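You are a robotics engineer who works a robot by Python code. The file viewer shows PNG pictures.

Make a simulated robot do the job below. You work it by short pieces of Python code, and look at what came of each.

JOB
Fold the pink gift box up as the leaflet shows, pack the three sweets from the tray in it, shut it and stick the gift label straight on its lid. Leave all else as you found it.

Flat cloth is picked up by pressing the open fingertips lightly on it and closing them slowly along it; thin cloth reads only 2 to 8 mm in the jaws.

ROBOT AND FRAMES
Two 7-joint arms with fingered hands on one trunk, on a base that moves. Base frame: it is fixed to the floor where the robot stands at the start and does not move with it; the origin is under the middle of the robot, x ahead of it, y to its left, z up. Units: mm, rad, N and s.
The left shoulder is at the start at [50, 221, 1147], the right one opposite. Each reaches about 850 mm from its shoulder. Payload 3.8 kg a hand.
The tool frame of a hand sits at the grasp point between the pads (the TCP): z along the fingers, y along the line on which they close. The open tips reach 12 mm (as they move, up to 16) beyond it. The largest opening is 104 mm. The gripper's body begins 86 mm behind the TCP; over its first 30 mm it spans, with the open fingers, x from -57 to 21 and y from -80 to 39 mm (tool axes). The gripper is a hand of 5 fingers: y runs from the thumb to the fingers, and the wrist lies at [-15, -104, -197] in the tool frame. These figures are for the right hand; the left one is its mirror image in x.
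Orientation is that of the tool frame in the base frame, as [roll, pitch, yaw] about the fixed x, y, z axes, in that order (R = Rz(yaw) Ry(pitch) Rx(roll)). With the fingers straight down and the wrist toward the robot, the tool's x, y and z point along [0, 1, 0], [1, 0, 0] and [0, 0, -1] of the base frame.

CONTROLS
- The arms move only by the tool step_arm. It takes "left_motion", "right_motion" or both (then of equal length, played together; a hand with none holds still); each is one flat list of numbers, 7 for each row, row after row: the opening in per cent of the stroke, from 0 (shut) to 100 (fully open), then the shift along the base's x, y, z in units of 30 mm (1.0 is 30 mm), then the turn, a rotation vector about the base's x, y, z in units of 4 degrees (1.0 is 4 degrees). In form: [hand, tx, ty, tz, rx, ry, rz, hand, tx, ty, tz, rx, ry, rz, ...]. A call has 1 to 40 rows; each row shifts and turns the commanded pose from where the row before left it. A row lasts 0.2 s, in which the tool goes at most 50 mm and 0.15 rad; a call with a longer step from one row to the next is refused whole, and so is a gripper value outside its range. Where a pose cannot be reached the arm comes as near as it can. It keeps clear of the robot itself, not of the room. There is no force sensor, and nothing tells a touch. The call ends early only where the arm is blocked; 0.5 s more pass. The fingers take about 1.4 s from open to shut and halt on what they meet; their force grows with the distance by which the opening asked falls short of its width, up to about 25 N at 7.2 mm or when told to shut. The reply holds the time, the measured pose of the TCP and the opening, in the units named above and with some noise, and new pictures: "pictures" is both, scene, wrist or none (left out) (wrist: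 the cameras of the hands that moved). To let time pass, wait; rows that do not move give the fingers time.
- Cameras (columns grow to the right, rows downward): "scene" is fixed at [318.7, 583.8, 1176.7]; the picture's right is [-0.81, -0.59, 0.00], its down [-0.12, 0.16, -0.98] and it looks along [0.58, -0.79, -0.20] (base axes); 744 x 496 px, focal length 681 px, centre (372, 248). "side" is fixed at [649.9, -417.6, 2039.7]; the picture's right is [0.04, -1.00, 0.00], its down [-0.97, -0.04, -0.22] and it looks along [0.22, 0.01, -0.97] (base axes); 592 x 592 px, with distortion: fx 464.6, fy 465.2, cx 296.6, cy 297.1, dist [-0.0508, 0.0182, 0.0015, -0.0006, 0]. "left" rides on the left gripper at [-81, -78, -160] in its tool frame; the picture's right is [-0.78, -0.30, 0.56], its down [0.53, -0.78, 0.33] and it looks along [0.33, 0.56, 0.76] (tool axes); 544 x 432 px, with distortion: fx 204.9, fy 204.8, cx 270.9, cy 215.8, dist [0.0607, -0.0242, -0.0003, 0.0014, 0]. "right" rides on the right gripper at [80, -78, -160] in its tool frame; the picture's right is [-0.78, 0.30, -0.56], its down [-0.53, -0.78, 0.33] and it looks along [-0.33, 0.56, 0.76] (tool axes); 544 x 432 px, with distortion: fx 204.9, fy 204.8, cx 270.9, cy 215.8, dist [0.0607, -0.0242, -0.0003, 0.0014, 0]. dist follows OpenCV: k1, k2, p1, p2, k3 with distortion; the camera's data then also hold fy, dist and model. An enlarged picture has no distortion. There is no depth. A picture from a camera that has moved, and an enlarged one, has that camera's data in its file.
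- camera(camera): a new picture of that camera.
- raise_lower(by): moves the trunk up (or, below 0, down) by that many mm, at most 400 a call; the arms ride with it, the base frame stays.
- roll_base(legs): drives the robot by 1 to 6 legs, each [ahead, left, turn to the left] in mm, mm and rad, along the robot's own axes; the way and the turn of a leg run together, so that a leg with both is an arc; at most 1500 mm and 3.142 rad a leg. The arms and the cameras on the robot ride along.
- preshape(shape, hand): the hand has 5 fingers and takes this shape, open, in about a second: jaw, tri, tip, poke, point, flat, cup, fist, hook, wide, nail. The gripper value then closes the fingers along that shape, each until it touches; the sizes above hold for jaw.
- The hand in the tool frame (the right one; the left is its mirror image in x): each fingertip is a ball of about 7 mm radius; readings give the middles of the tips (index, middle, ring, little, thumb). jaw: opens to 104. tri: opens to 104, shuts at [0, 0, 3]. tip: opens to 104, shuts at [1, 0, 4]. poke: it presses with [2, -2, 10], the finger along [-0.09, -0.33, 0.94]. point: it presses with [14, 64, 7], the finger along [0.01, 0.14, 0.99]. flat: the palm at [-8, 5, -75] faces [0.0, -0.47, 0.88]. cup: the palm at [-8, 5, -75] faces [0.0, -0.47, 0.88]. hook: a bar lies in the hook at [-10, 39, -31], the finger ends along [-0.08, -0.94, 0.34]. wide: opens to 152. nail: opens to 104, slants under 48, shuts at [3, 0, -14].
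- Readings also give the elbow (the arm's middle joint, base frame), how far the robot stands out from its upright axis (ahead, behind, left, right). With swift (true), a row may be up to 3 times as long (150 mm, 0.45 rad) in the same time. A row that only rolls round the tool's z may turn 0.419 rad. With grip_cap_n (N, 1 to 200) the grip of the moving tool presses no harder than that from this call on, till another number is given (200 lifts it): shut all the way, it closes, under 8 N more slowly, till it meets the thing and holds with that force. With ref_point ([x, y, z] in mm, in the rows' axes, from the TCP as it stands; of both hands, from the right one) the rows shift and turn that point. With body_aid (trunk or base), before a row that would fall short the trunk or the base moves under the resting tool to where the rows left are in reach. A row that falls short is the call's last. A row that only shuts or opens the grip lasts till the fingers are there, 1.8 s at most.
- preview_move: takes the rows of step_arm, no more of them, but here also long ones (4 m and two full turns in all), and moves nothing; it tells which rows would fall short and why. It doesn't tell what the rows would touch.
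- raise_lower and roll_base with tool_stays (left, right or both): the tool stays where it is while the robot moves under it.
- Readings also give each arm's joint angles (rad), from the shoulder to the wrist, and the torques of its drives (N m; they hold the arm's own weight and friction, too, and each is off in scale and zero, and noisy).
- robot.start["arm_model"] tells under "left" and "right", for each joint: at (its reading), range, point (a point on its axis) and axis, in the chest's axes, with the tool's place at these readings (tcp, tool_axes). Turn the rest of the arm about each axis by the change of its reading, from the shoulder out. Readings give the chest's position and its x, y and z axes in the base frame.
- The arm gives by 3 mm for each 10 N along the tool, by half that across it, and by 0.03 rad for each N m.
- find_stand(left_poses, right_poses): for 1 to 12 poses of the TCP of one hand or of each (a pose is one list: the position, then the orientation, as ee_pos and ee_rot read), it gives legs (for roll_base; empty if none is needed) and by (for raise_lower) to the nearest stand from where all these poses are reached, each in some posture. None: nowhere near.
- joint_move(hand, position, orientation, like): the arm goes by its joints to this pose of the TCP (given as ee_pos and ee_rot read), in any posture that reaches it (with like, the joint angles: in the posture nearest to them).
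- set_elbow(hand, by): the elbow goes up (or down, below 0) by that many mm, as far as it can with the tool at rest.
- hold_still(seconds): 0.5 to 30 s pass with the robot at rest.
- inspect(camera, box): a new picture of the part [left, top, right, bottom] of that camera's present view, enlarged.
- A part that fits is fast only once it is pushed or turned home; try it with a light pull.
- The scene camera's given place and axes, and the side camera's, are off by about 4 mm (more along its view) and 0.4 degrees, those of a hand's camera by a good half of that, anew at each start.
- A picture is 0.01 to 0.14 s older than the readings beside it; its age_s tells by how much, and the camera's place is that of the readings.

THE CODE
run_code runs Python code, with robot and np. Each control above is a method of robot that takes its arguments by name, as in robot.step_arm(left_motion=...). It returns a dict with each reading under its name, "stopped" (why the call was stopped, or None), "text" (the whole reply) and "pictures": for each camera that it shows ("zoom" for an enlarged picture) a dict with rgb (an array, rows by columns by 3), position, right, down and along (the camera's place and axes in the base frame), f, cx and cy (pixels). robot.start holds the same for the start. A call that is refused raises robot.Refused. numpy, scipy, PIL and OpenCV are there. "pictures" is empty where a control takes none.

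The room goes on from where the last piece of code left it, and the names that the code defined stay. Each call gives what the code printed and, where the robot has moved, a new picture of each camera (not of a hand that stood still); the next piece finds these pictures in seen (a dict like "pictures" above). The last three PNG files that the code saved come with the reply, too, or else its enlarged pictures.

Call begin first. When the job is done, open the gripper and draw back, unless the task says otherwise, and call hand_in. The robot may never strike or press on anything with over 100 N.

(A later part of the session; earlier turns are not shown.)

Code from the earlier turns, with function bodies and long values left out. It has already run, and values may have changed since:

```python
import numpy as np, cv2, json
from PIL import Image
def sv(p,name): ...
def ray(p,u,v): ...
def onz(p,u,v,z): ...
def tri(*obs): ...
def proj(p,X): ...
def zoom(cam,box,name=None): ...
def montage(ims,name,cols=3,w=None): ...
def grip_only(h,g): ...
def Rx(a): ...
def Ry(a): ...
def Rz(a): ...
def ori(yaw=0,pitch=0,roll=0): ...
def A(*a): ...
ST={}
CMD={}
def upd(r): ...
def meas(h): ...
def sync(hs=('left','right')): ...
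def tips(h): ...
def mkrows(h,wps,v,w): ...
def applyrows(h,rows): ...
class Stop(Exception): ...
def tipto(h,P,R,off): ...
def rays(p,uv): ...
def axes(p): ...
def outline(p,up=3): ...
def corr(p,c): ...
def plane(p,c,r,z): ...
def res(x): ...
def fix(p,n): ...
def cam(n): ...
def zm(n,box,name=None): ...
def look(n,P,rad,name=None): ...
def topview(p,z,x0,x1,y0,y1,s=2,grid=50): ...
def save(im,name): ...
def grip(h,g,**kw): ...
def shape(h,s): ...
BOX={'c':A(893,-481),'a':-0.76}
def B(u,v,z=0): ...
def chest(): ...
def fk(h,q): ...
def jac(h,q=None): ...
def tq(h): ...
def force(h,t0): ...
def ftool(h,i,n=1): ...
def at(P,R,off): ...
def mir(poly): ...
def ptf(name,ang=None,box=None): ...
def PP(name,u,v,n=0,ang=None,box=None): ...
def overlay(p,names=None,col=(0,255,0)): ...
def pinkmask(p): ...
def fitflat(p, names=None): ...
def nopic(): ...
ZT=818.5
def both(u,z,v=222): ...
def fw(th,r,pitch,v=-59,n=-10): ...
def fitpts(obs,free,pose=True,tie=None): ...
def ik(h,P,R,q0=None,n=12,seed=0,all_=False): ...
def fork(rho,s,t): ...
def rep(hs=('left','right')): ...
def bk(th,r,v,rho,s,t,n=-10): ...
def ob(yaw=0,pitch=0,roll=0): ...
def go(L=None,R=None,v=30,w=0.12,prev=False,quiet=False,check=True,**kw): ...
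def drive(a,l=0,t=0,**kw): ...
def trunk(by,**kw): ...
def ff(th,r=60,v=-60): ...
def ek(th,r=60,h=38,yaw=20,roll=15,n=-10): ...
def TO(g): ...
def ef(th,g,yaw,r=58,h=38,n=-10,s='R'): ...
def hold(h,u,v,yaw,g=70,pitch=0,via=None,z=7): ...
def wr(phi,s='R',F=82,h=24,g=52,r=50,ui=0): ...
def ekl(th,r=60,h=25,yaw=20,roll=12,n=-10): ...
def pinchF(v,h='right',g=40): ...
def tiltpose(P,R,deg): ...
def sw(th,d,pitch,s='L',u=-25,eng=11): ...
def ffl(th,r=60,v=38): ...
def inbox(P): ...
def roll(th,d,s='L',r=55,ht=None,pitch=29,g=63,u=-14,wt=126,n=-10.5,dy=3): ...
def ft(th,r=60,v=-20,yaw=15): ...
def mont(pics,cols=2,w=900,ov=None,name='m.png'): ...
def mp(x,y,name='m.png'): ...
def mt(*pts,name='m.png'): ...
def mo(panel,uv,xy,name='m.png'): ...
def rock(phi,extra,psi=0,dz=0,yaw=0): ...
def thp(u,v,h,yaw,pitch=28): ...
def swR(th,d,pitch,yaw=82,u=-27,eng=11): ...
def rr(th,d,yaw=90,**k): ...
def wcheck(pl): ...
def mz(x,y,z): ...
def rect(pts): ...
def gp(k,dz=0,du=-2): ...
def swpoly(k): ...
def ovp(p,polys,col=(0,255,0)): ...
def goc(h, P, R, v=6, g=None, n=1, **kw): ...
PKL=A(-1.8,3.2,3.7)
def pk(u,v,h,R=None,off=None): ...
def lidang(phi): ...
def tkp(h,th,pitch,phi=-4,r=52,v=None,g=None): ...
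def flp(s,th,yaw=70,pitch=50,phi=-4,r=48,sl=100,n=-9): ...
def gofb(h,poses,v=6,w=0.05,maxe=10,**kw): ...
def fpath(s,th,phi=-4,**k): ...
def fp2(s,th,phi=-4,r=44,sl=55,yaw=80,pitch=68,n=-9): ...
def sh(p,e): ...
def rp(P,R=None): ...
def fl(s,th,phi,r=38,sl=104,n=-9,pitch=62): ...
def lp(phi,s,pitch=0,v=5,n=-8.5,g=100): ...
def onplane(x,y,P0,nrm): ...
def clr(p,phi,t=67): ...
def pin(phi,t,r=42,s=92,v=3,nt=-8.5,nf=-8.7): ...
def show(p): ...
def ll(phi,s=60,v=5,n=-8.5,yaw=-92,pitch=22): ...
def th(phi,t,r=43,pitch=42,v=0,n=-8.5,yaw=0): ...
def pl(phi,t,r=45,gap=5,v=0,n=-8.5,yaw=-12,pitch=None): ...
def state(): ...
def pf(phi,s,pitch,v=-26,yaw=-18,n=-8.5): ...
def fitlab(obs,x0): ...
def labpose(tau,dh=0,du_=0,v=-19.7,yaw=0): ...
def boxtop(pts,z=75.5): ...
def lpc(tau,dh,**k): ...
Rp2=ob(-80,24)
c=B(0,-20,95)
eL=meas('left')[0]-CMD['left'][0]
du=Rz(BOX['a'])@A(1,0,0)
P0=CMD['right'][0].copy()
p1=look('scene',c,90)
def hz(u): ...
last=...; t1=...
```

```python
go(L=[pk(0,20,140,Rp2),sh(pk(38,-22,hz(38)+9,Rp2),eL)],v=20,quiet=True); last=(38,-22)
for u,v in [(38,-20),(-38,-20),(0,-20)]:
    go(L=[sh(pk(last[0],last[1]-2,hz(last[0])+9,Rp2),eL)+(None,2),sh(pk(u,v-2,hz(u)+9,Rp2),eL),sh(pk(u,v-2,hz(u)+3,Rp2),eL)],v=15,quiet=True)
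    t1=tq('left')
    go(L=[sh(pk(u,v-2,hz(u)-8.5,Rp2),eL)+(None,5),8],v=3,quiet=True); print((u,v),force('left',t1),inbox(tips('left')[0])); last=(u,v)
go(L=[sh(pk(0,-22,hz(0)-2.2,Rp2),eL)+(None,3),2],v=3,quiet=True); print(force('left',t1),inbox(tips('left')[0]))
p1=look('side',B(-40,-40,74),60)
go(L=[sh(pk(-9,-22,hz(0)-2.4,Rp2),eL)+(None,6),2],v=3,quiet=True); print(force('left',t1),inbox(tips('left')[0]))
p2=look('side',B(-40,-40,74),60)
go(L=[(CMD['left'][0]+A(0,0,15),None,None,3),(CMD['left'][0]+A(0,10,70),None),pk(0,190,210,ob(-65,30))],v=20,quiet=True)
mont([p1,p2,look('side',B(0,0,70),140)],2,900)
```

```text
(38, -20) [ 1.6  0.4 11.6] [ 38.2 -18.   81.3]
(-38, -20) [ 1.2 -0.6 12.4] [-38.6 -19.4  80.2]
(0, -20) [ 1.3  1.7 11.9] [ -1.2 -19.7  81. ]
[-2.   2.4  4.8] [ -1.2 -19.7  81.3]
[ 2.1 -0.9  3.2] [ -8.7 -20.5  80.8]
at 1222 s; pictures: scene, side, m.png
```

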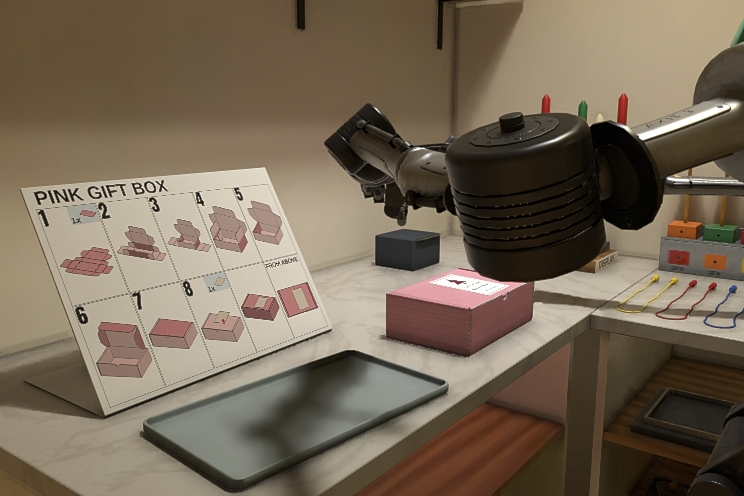

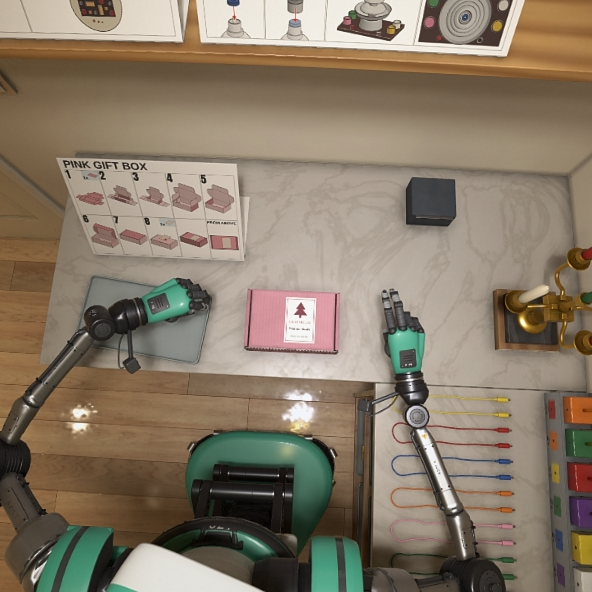

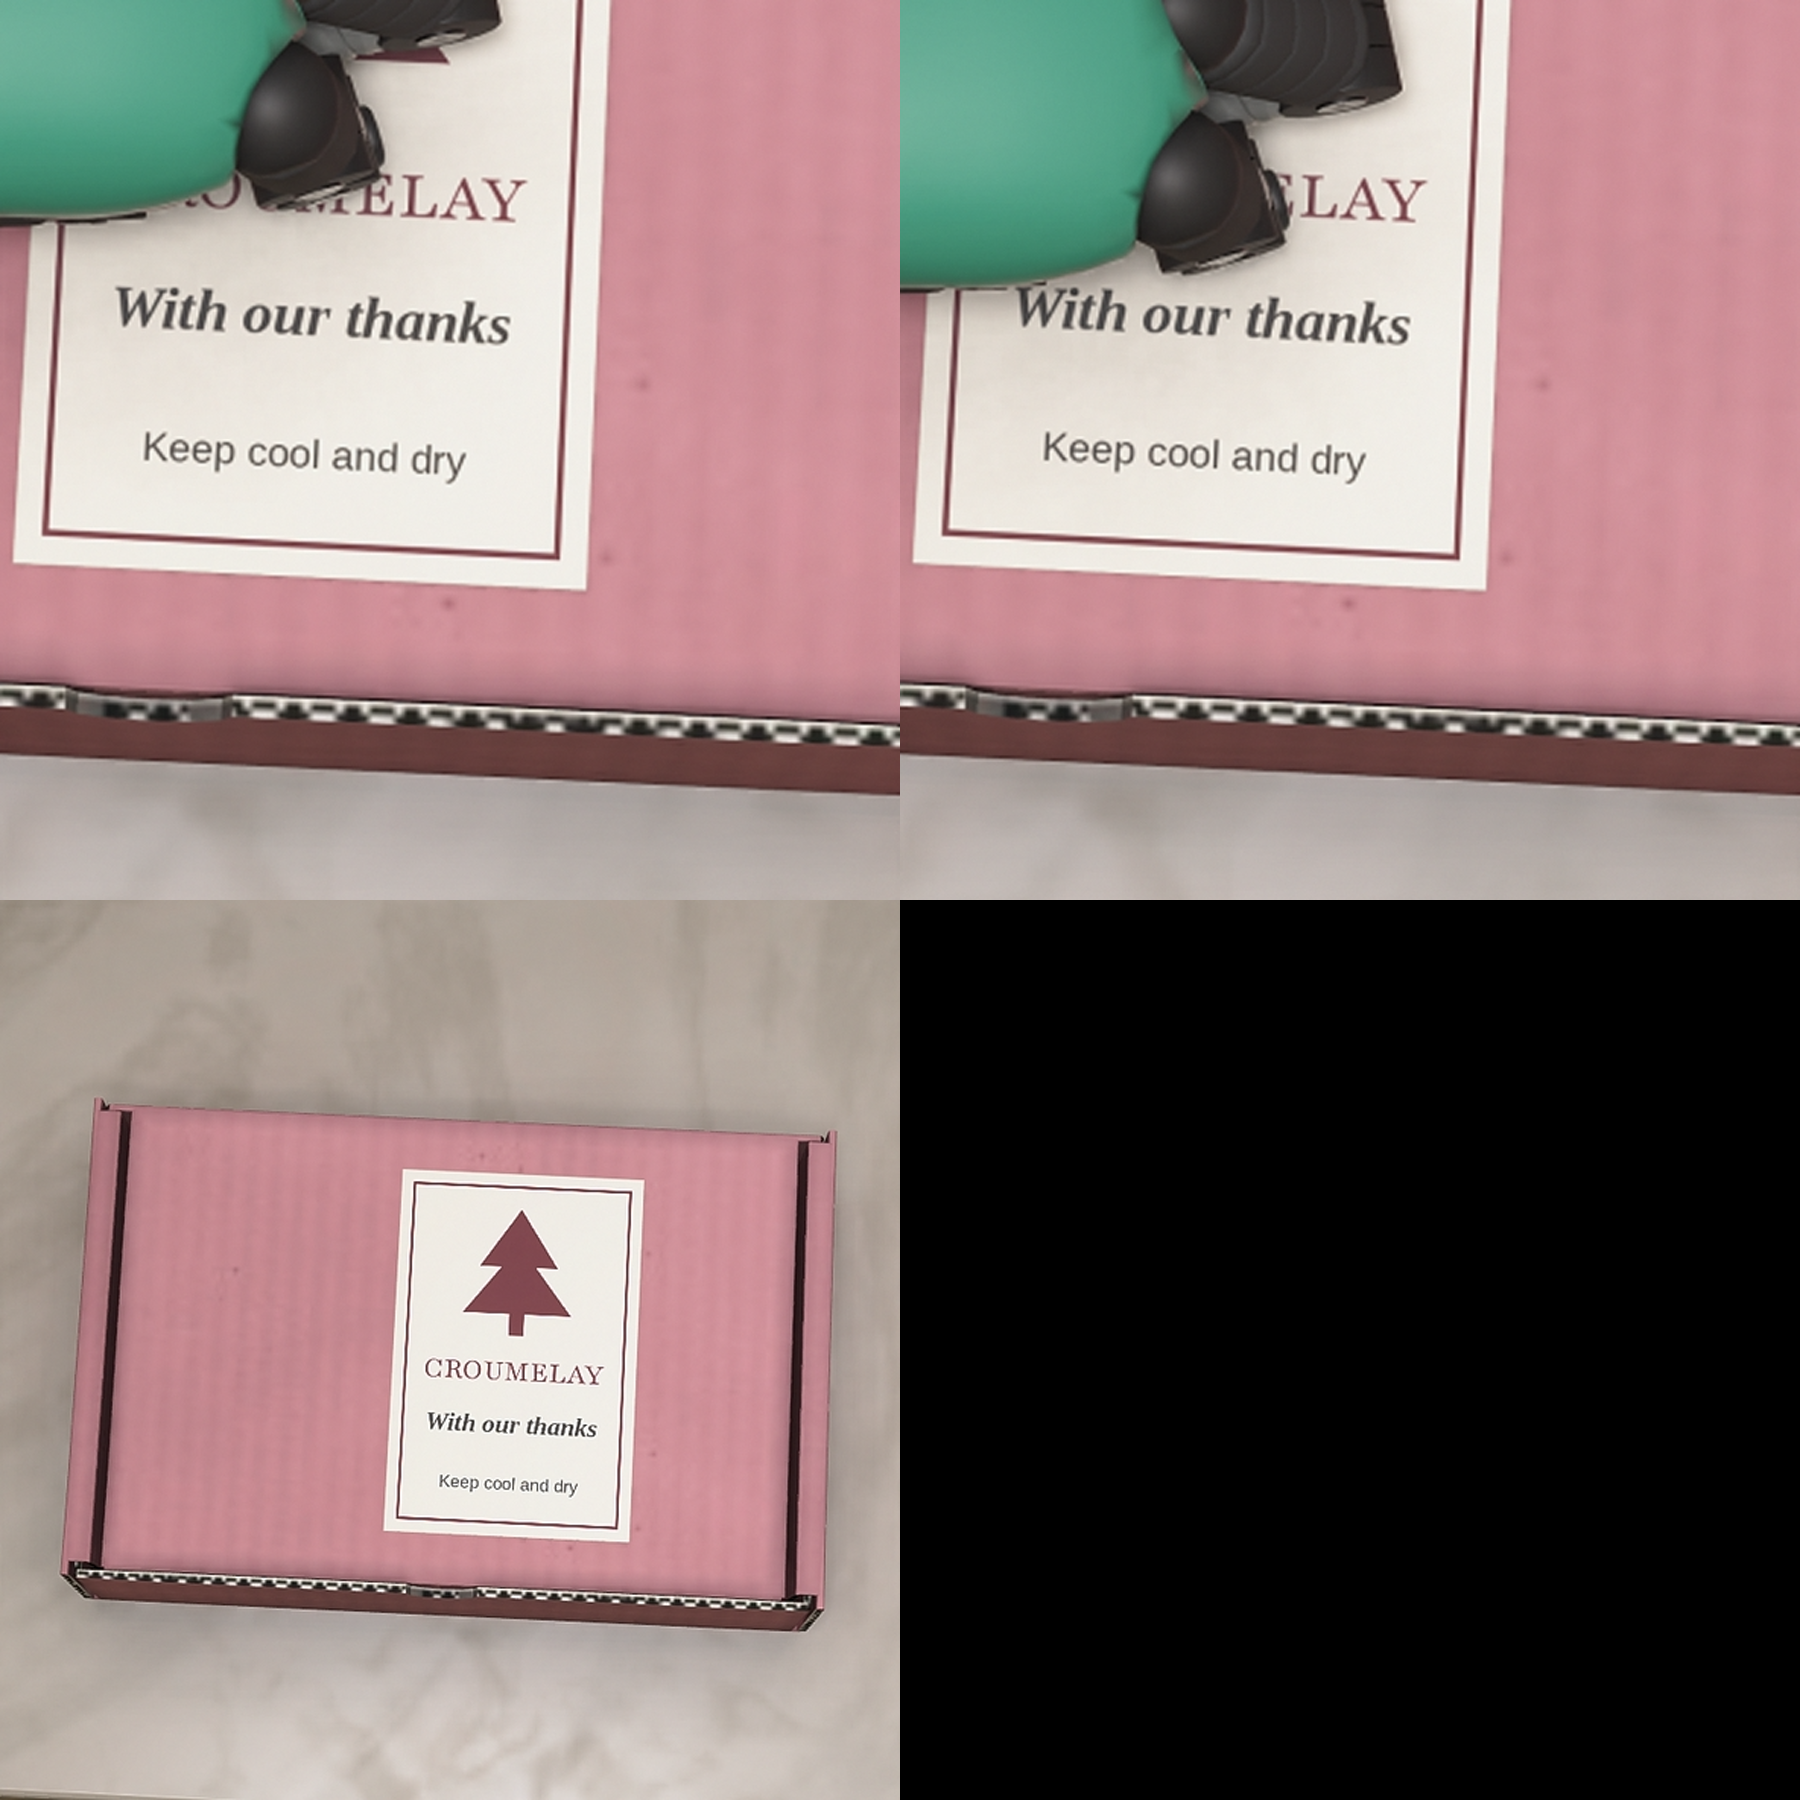

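```python
Q=np.array([inbox(mz(x,y,ZT+z)) for x,y,z in [(403,1169,75.8),(644,1180,75.8),(629,1542,73.2),(384,1530,73.2)]]); print(Q,Q.mean(0))
cen,a_=boxtop([(95,1099),(836,1132),(824,1609),(60,1574)])
d=(Q[0]-Q[3])+(Q[1]-Q[2]); print('label yaw vs box',np.degrees(np.arctan2(d[1],d[0]))+BOX['a']-a_)
go(L=[pk(-130,330,290,ob(-45,30))],v=25,quiet=True)
s0=robot.start['pictures']; n1=cam('side'); n2=cam('scene')
a=np.hstack([s0['side']['rgb'],n1['rgb']]); Image.fromarray(cv2.resize(a,None,fx=1.55,fy=1.55,interpolation=cv2.INTER_CUBIC)).save('a.png')
b=np.hstack([s0['scene']['rgb'],n2['rgb']]); Image.fromarray(cv2.resize(b,None,fx=1.25,fy=1.25,interpolation=cv2.INTER_CUBIC)).save('b.png')
```

```text
[[ 57.   18.7  75.8]
 [ 56.9 -57.2  75.8]
 [-57.1 -56.9  73.2]
 [-56.9  18.9  73.2]] [ -0.  -19.1  74.5]
[[927.7, -281.9, 894.0], [925.8, -516.3, 894.0], [775.3, -515.4, 894.0], [777.1, -280.5, 894.0]]
centre [ 851.5 -398.5  894. ] angles -0.44 -0.45 size 234.65533076116697 150.57711034404582
label yaw vs box -0.0893408150032523
at 1224 s; pictures: scene, left, side, a.png, b.png
```

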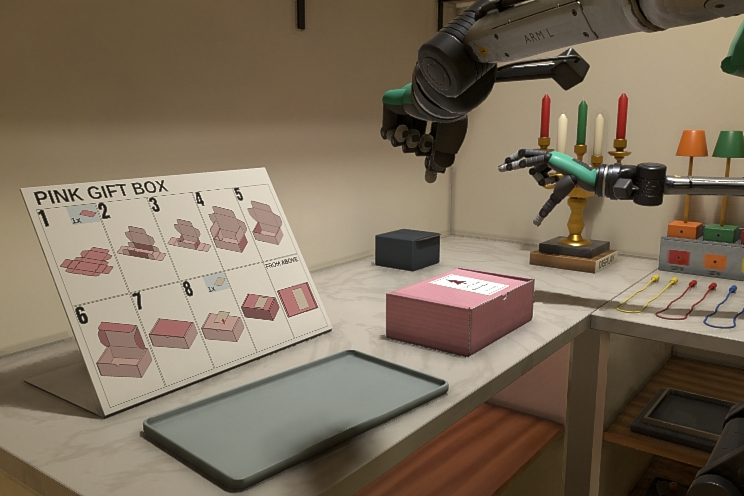

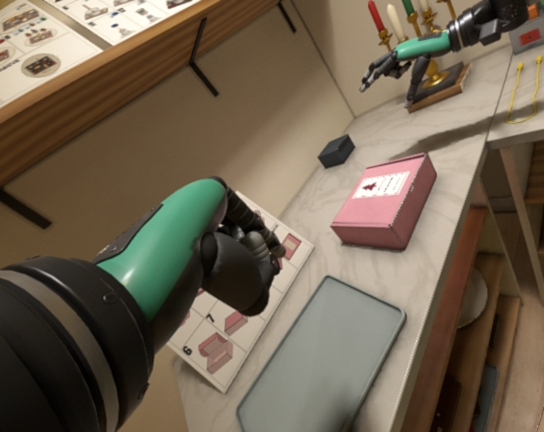

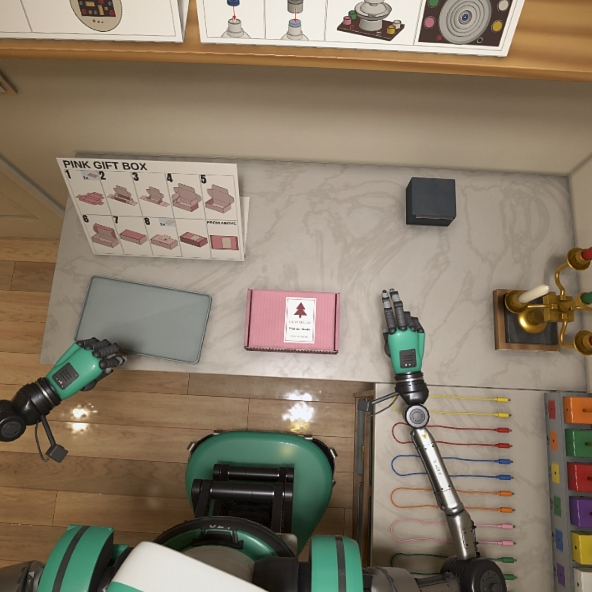

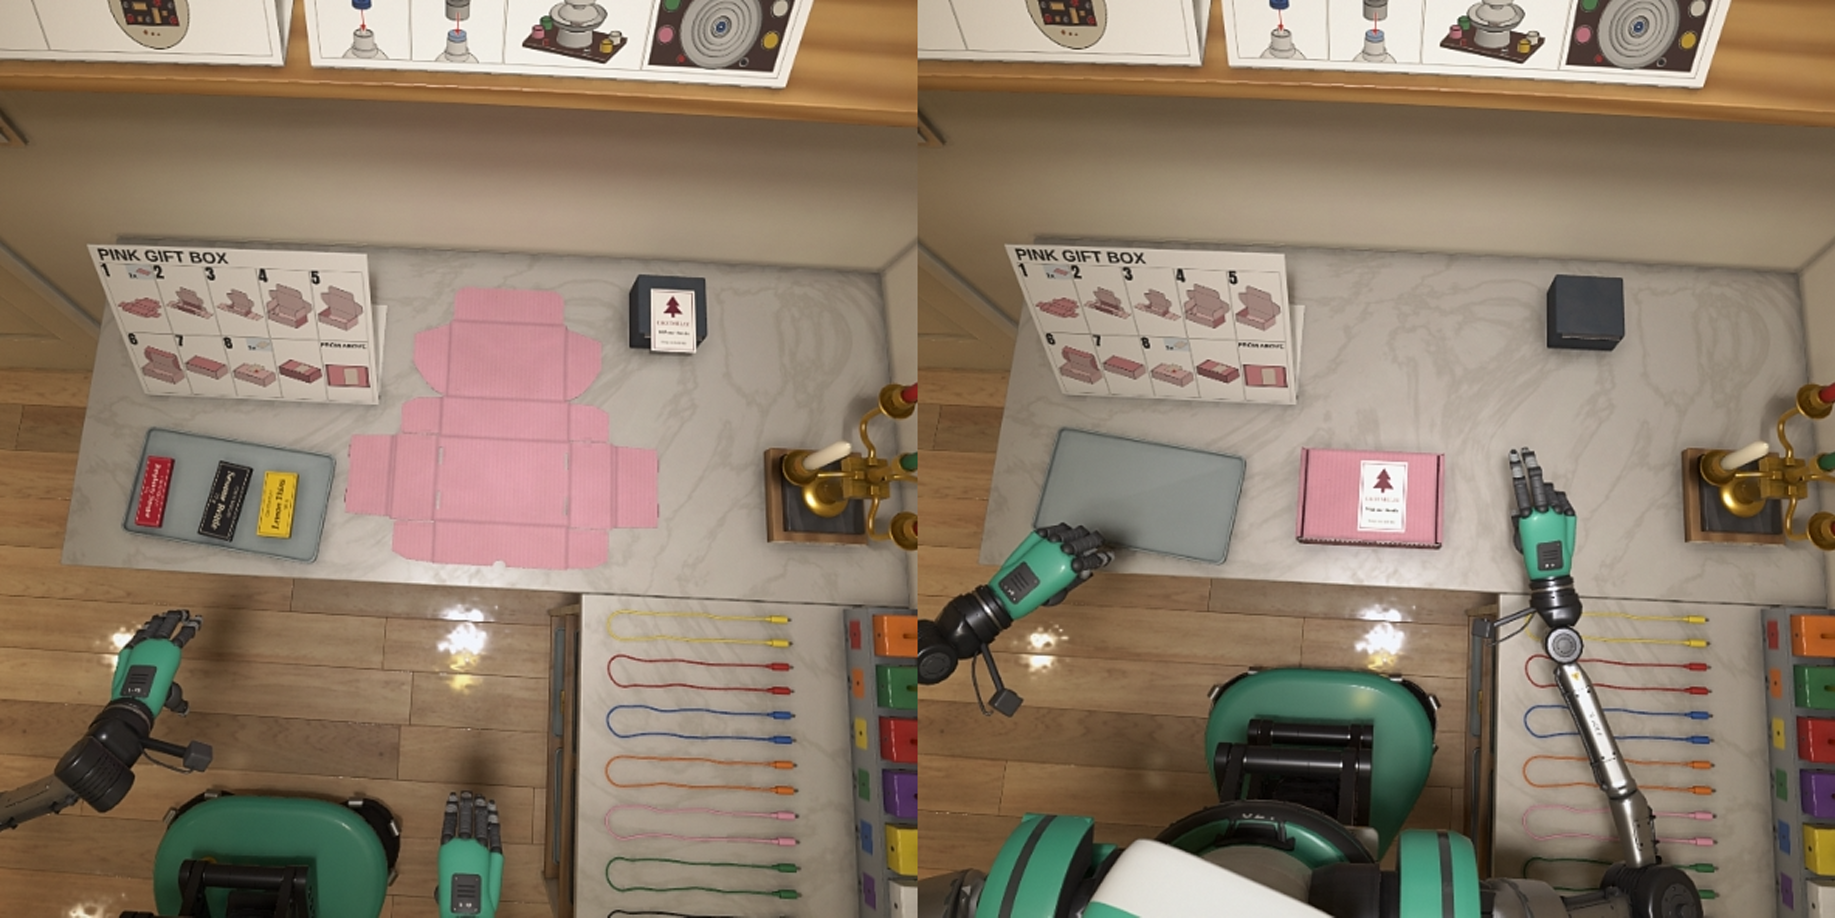

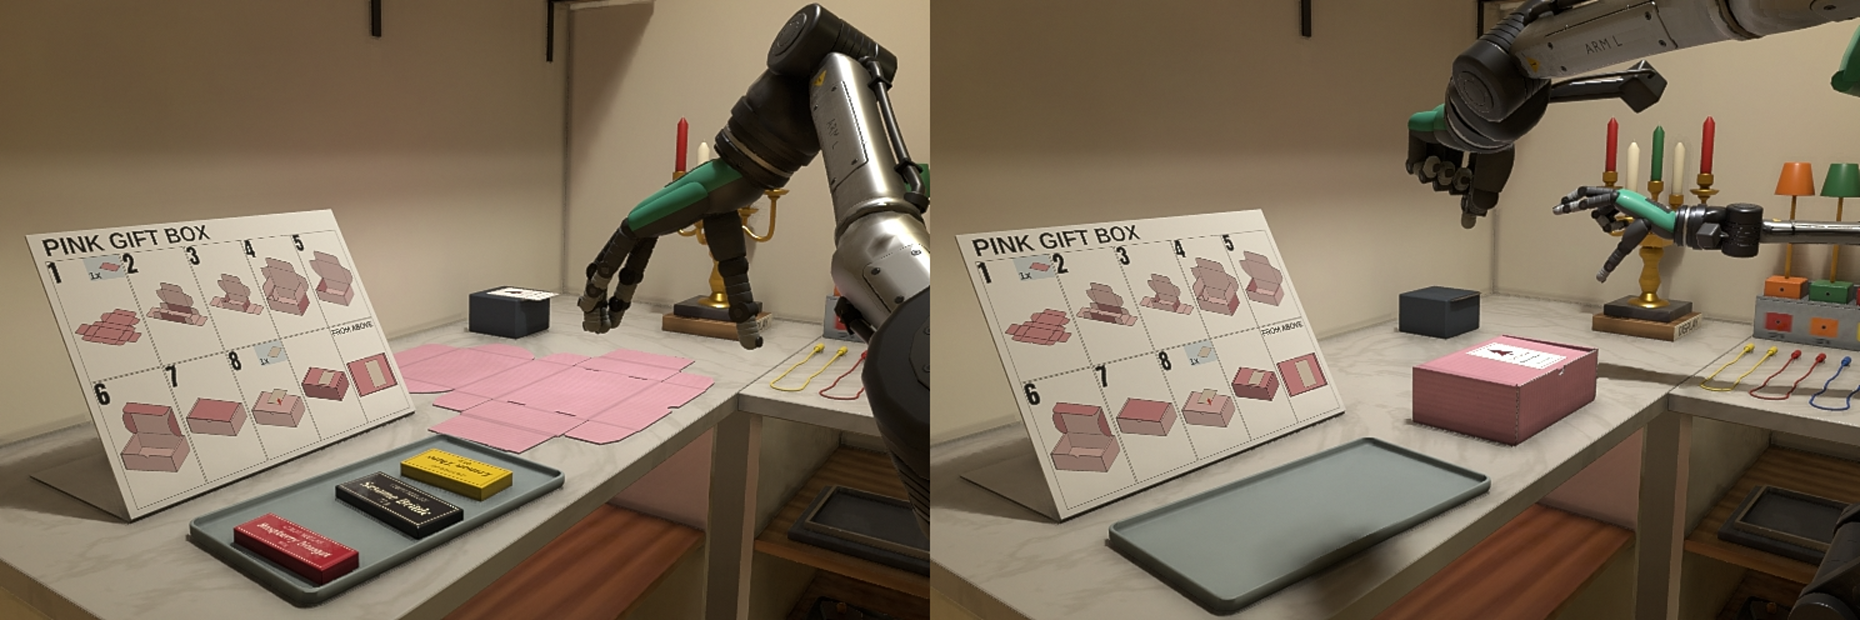

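```python
p0_=dict(n1); p0_['rgb']=s0['side']['rgb']
def crop(p,box,k=6): return cv2.resize(p['rgb'][box[1]:box[3],box[0]:box[2]],None,fx=k,fy=k,interpolation=cv2.INTER_CUBIC)
bx=[70,268,225,372]
Image.fromarray(np.hstack([crop(p0_,bx),crop(n1,bx)])).save('a.png')
mont([zm('side',[150,280,230,370]),zm('scene',[330,335,460,420])],2,800)
```

```text
at 1224 s; pictures: a.png, m.png
```

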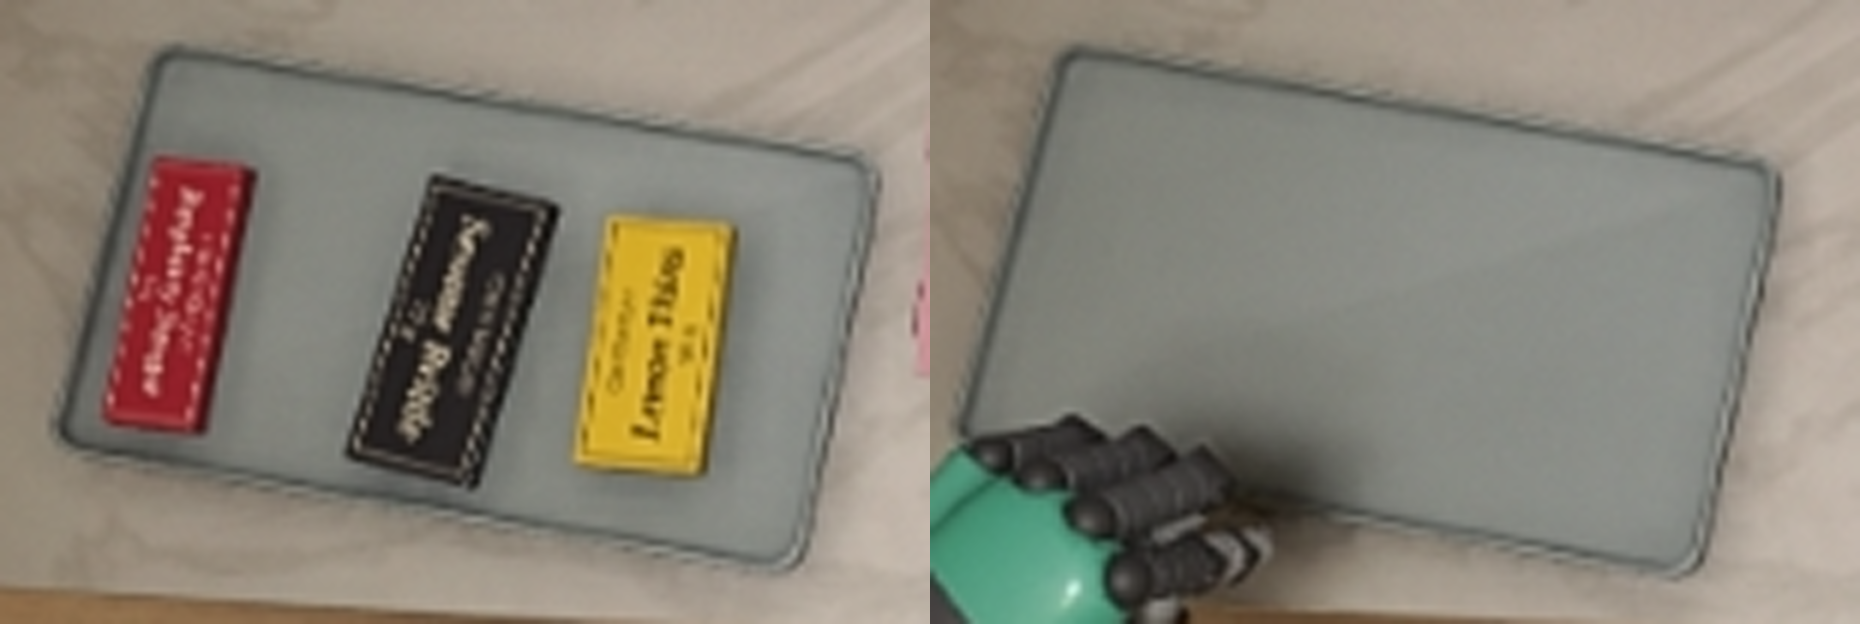

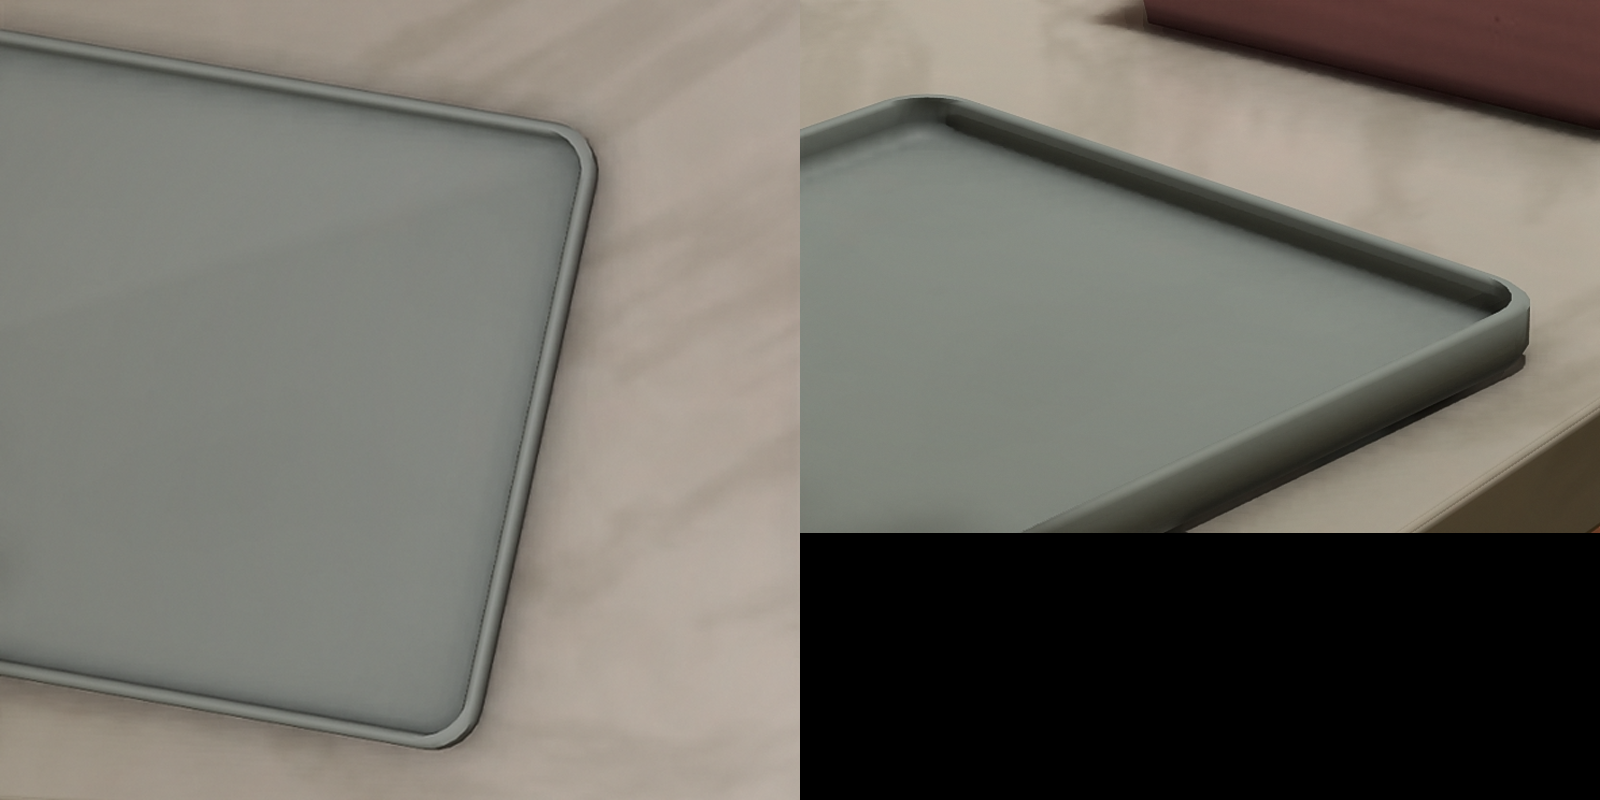

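```python
E=onz(n1,70+(1003-930)/6-0.5,268+240/6-0.5,ZT+12); E2=mz(546,440,ZT+12); print(E,E2)
Rt=ori(-50,22)
def tp(dy,h): return (at(A(E[0],E[1]+dy,ZT+h),Rt,PKL),Rt)
path=[tp(30,150),tp(26,40),tp(26,10.5)]
go(L=path+[tp(-6,10.5)],prev=True)
go(L=path[:2]+[1],v=22)
eL=meas('left')[0]-CMD['left'][0]
go(L=[sh(path[2],eL),1],v=7,quiet=True); print(tips('left')[0]-A(E[0],E[1],ZT))
mont([look('side',E,90),look('scene',E,70)],2,800)
```

```text
[873.8 169.5 830.5] [ 827.4 -171.8  830.5]
19 rows: left hand would fall short: row 16, 17 (row 16: the arm is stretched; short by 19.0 mm and 0.0 rad; another posture of the arm reaches the last pose; with body_aid the robot looks for a place from which the rows are in reach)
PREVIEW 23 rows, chunk 0 left hand would fall short: row 22 (row 22: the arm is stretched; short by 19.0 mm and 0.0 rad; the last pose is in reach with the trunk moved by -150.0 mm; with body_aid the robot looks for a place from which the rows are in reach)
Traceback (most recent call last):
  File "code220", line 6, in <module>
    go(L=path[:2]+[1],v=22)
    ~~^^^^^^^^^^^^^^^^^^^^^
  File "code46", line 13, in go
    if 'every row is in reach' not in t: print('PREVIEW',n,'rows, chunk',i,t); raise Stop('preview')
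                                                                               ^^^^^^^^^^^^^^^^^^^^^
Stop: preview
at 1224 s; pictures: scene, side
```

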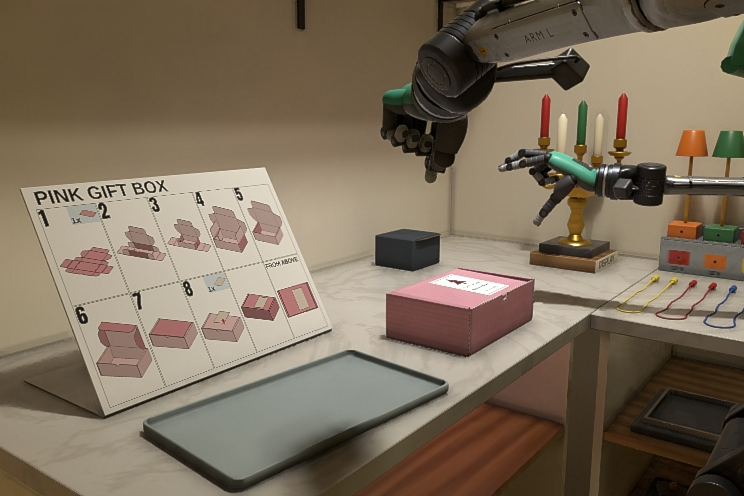

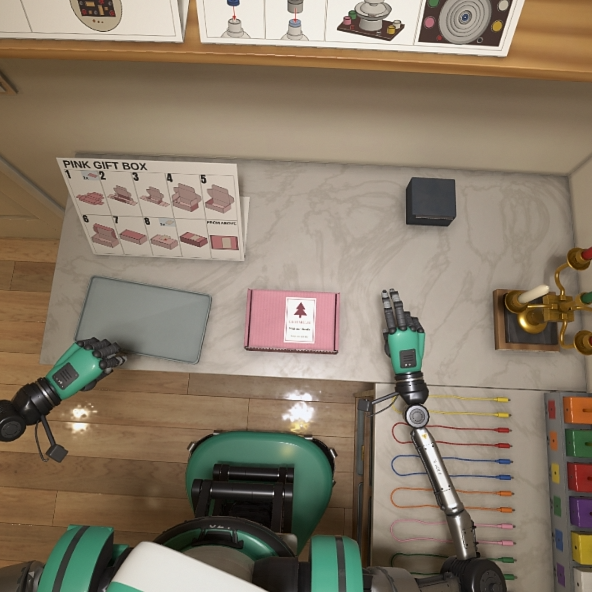

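```python
Rt=ori(-12,24)
path=[tp(30,150),tp(26,40),tp(26,10.5)]
go(L=path+[tp(-6,10.5)],prev=True)
go(L=path[:2]+[1],v=22)
eL=meas('left')[0]-CMD['left'][0]
go(L=[sh(path[2],eL),1],v=7,quiet=True); print(tips('left')[0]-A(E[0],E[1],ZT))
mont([look('side',E,90),look('scene',E,70)],2,800)
```

```text
19 rows: every row is in reach
L [867.  198.1 862.1] err [-2.9 -0.1  1.5] [-0.1  0.1 -0.2] w 0.0 q [0.65, 1.33, -0.97, 1.34, 2.6, -0.23, -1.26] el [ 401.  211. 1140.]
[-1.6 25.1  8.2]
at 1231 s; pictures: scene, left, side, m.png
```

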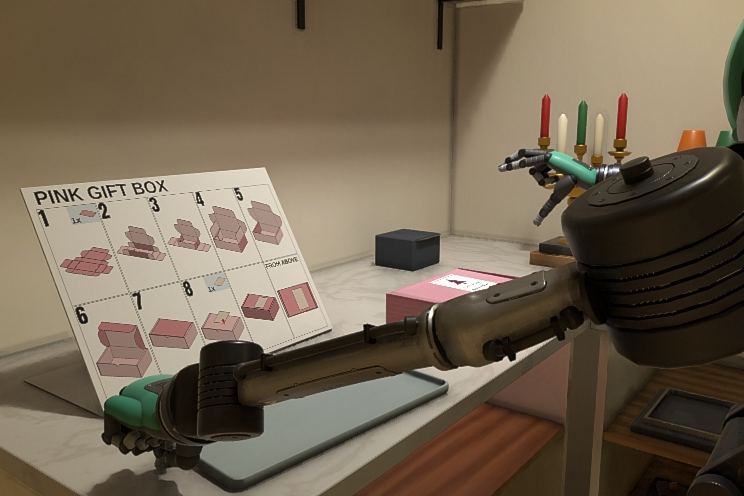

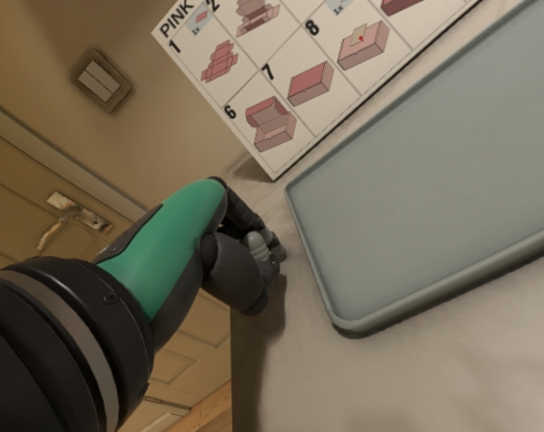

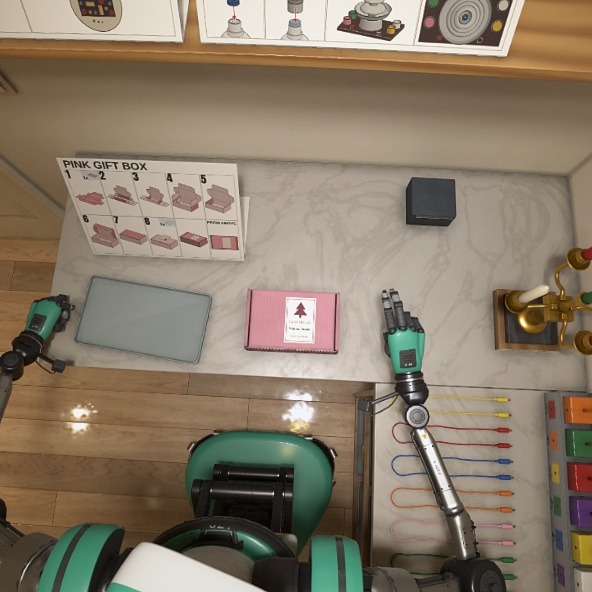

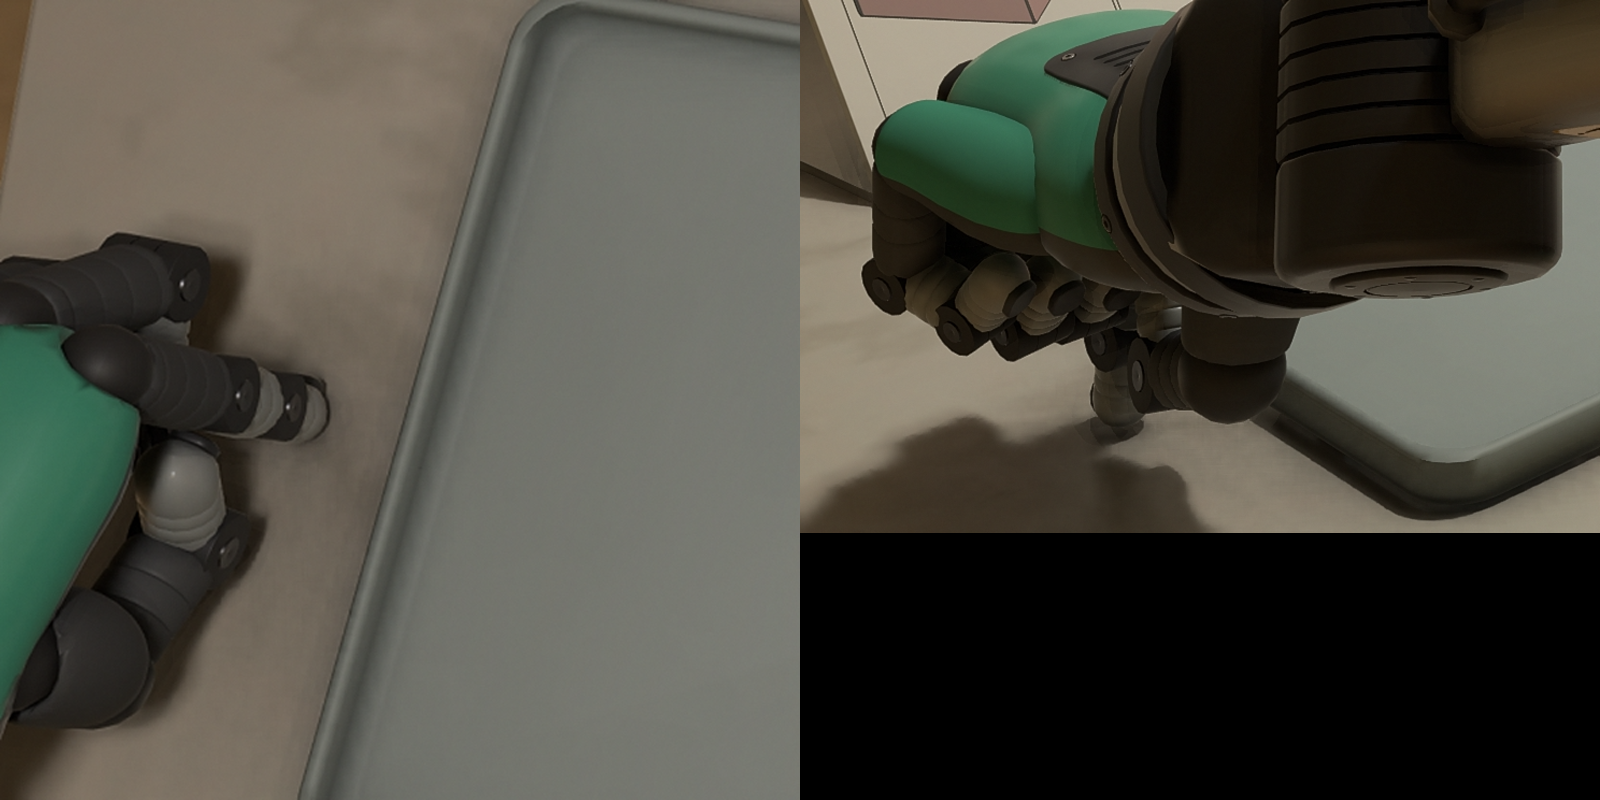

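```python
P0=CMD['left'][0].copy()
go(L=[(P0+A(0,-10,2.5),None),(P0+A(0,-31,2.5),None),2],v=3,quiet=True)
go(L=[(P0+A(0,-20,6),None),(P0+A(-10,-15,60),None),(P0+A(-90,-60,200),None)],v=18,quiet=True)
grip('left',100); shape('left','jaw'); grip('right',100); shape('right','jaw')
drive(-130)
upd(robot.hold_still(seconds=5))
n1=cam('side')
Image.fromarray(np.hstack([crop(p0_,bx),crop(n1,bx)])).save('a.png')
mont([look('side',B(0,0,70),140),look('scene',B(0,0,50),110)],2,940)
rep()
```

```text
None [179.4, -284.2, -0.004]
L [ 651.4  138.  1029.9] err [-0.8 -1.3  0.3] [-0.1 -0.2 -0.1] w 103.8 q [0.64, 1.96, -0.89, 2.04, 2.04, -0.11, -0.31] el [ 177.  211. 1292.]
R [ 720.7 -610.6 1029. ] err [-0.5  0.   0.5] [0. 0. 0.] w 104.3 q [-0.24, 1.09, 0.09, 2.08, -0.67, -0.23, 1.71] el [ 192. -769. 1073.]
at 1251 s; pictures: scene, right, left, side, a.png, m.png
```

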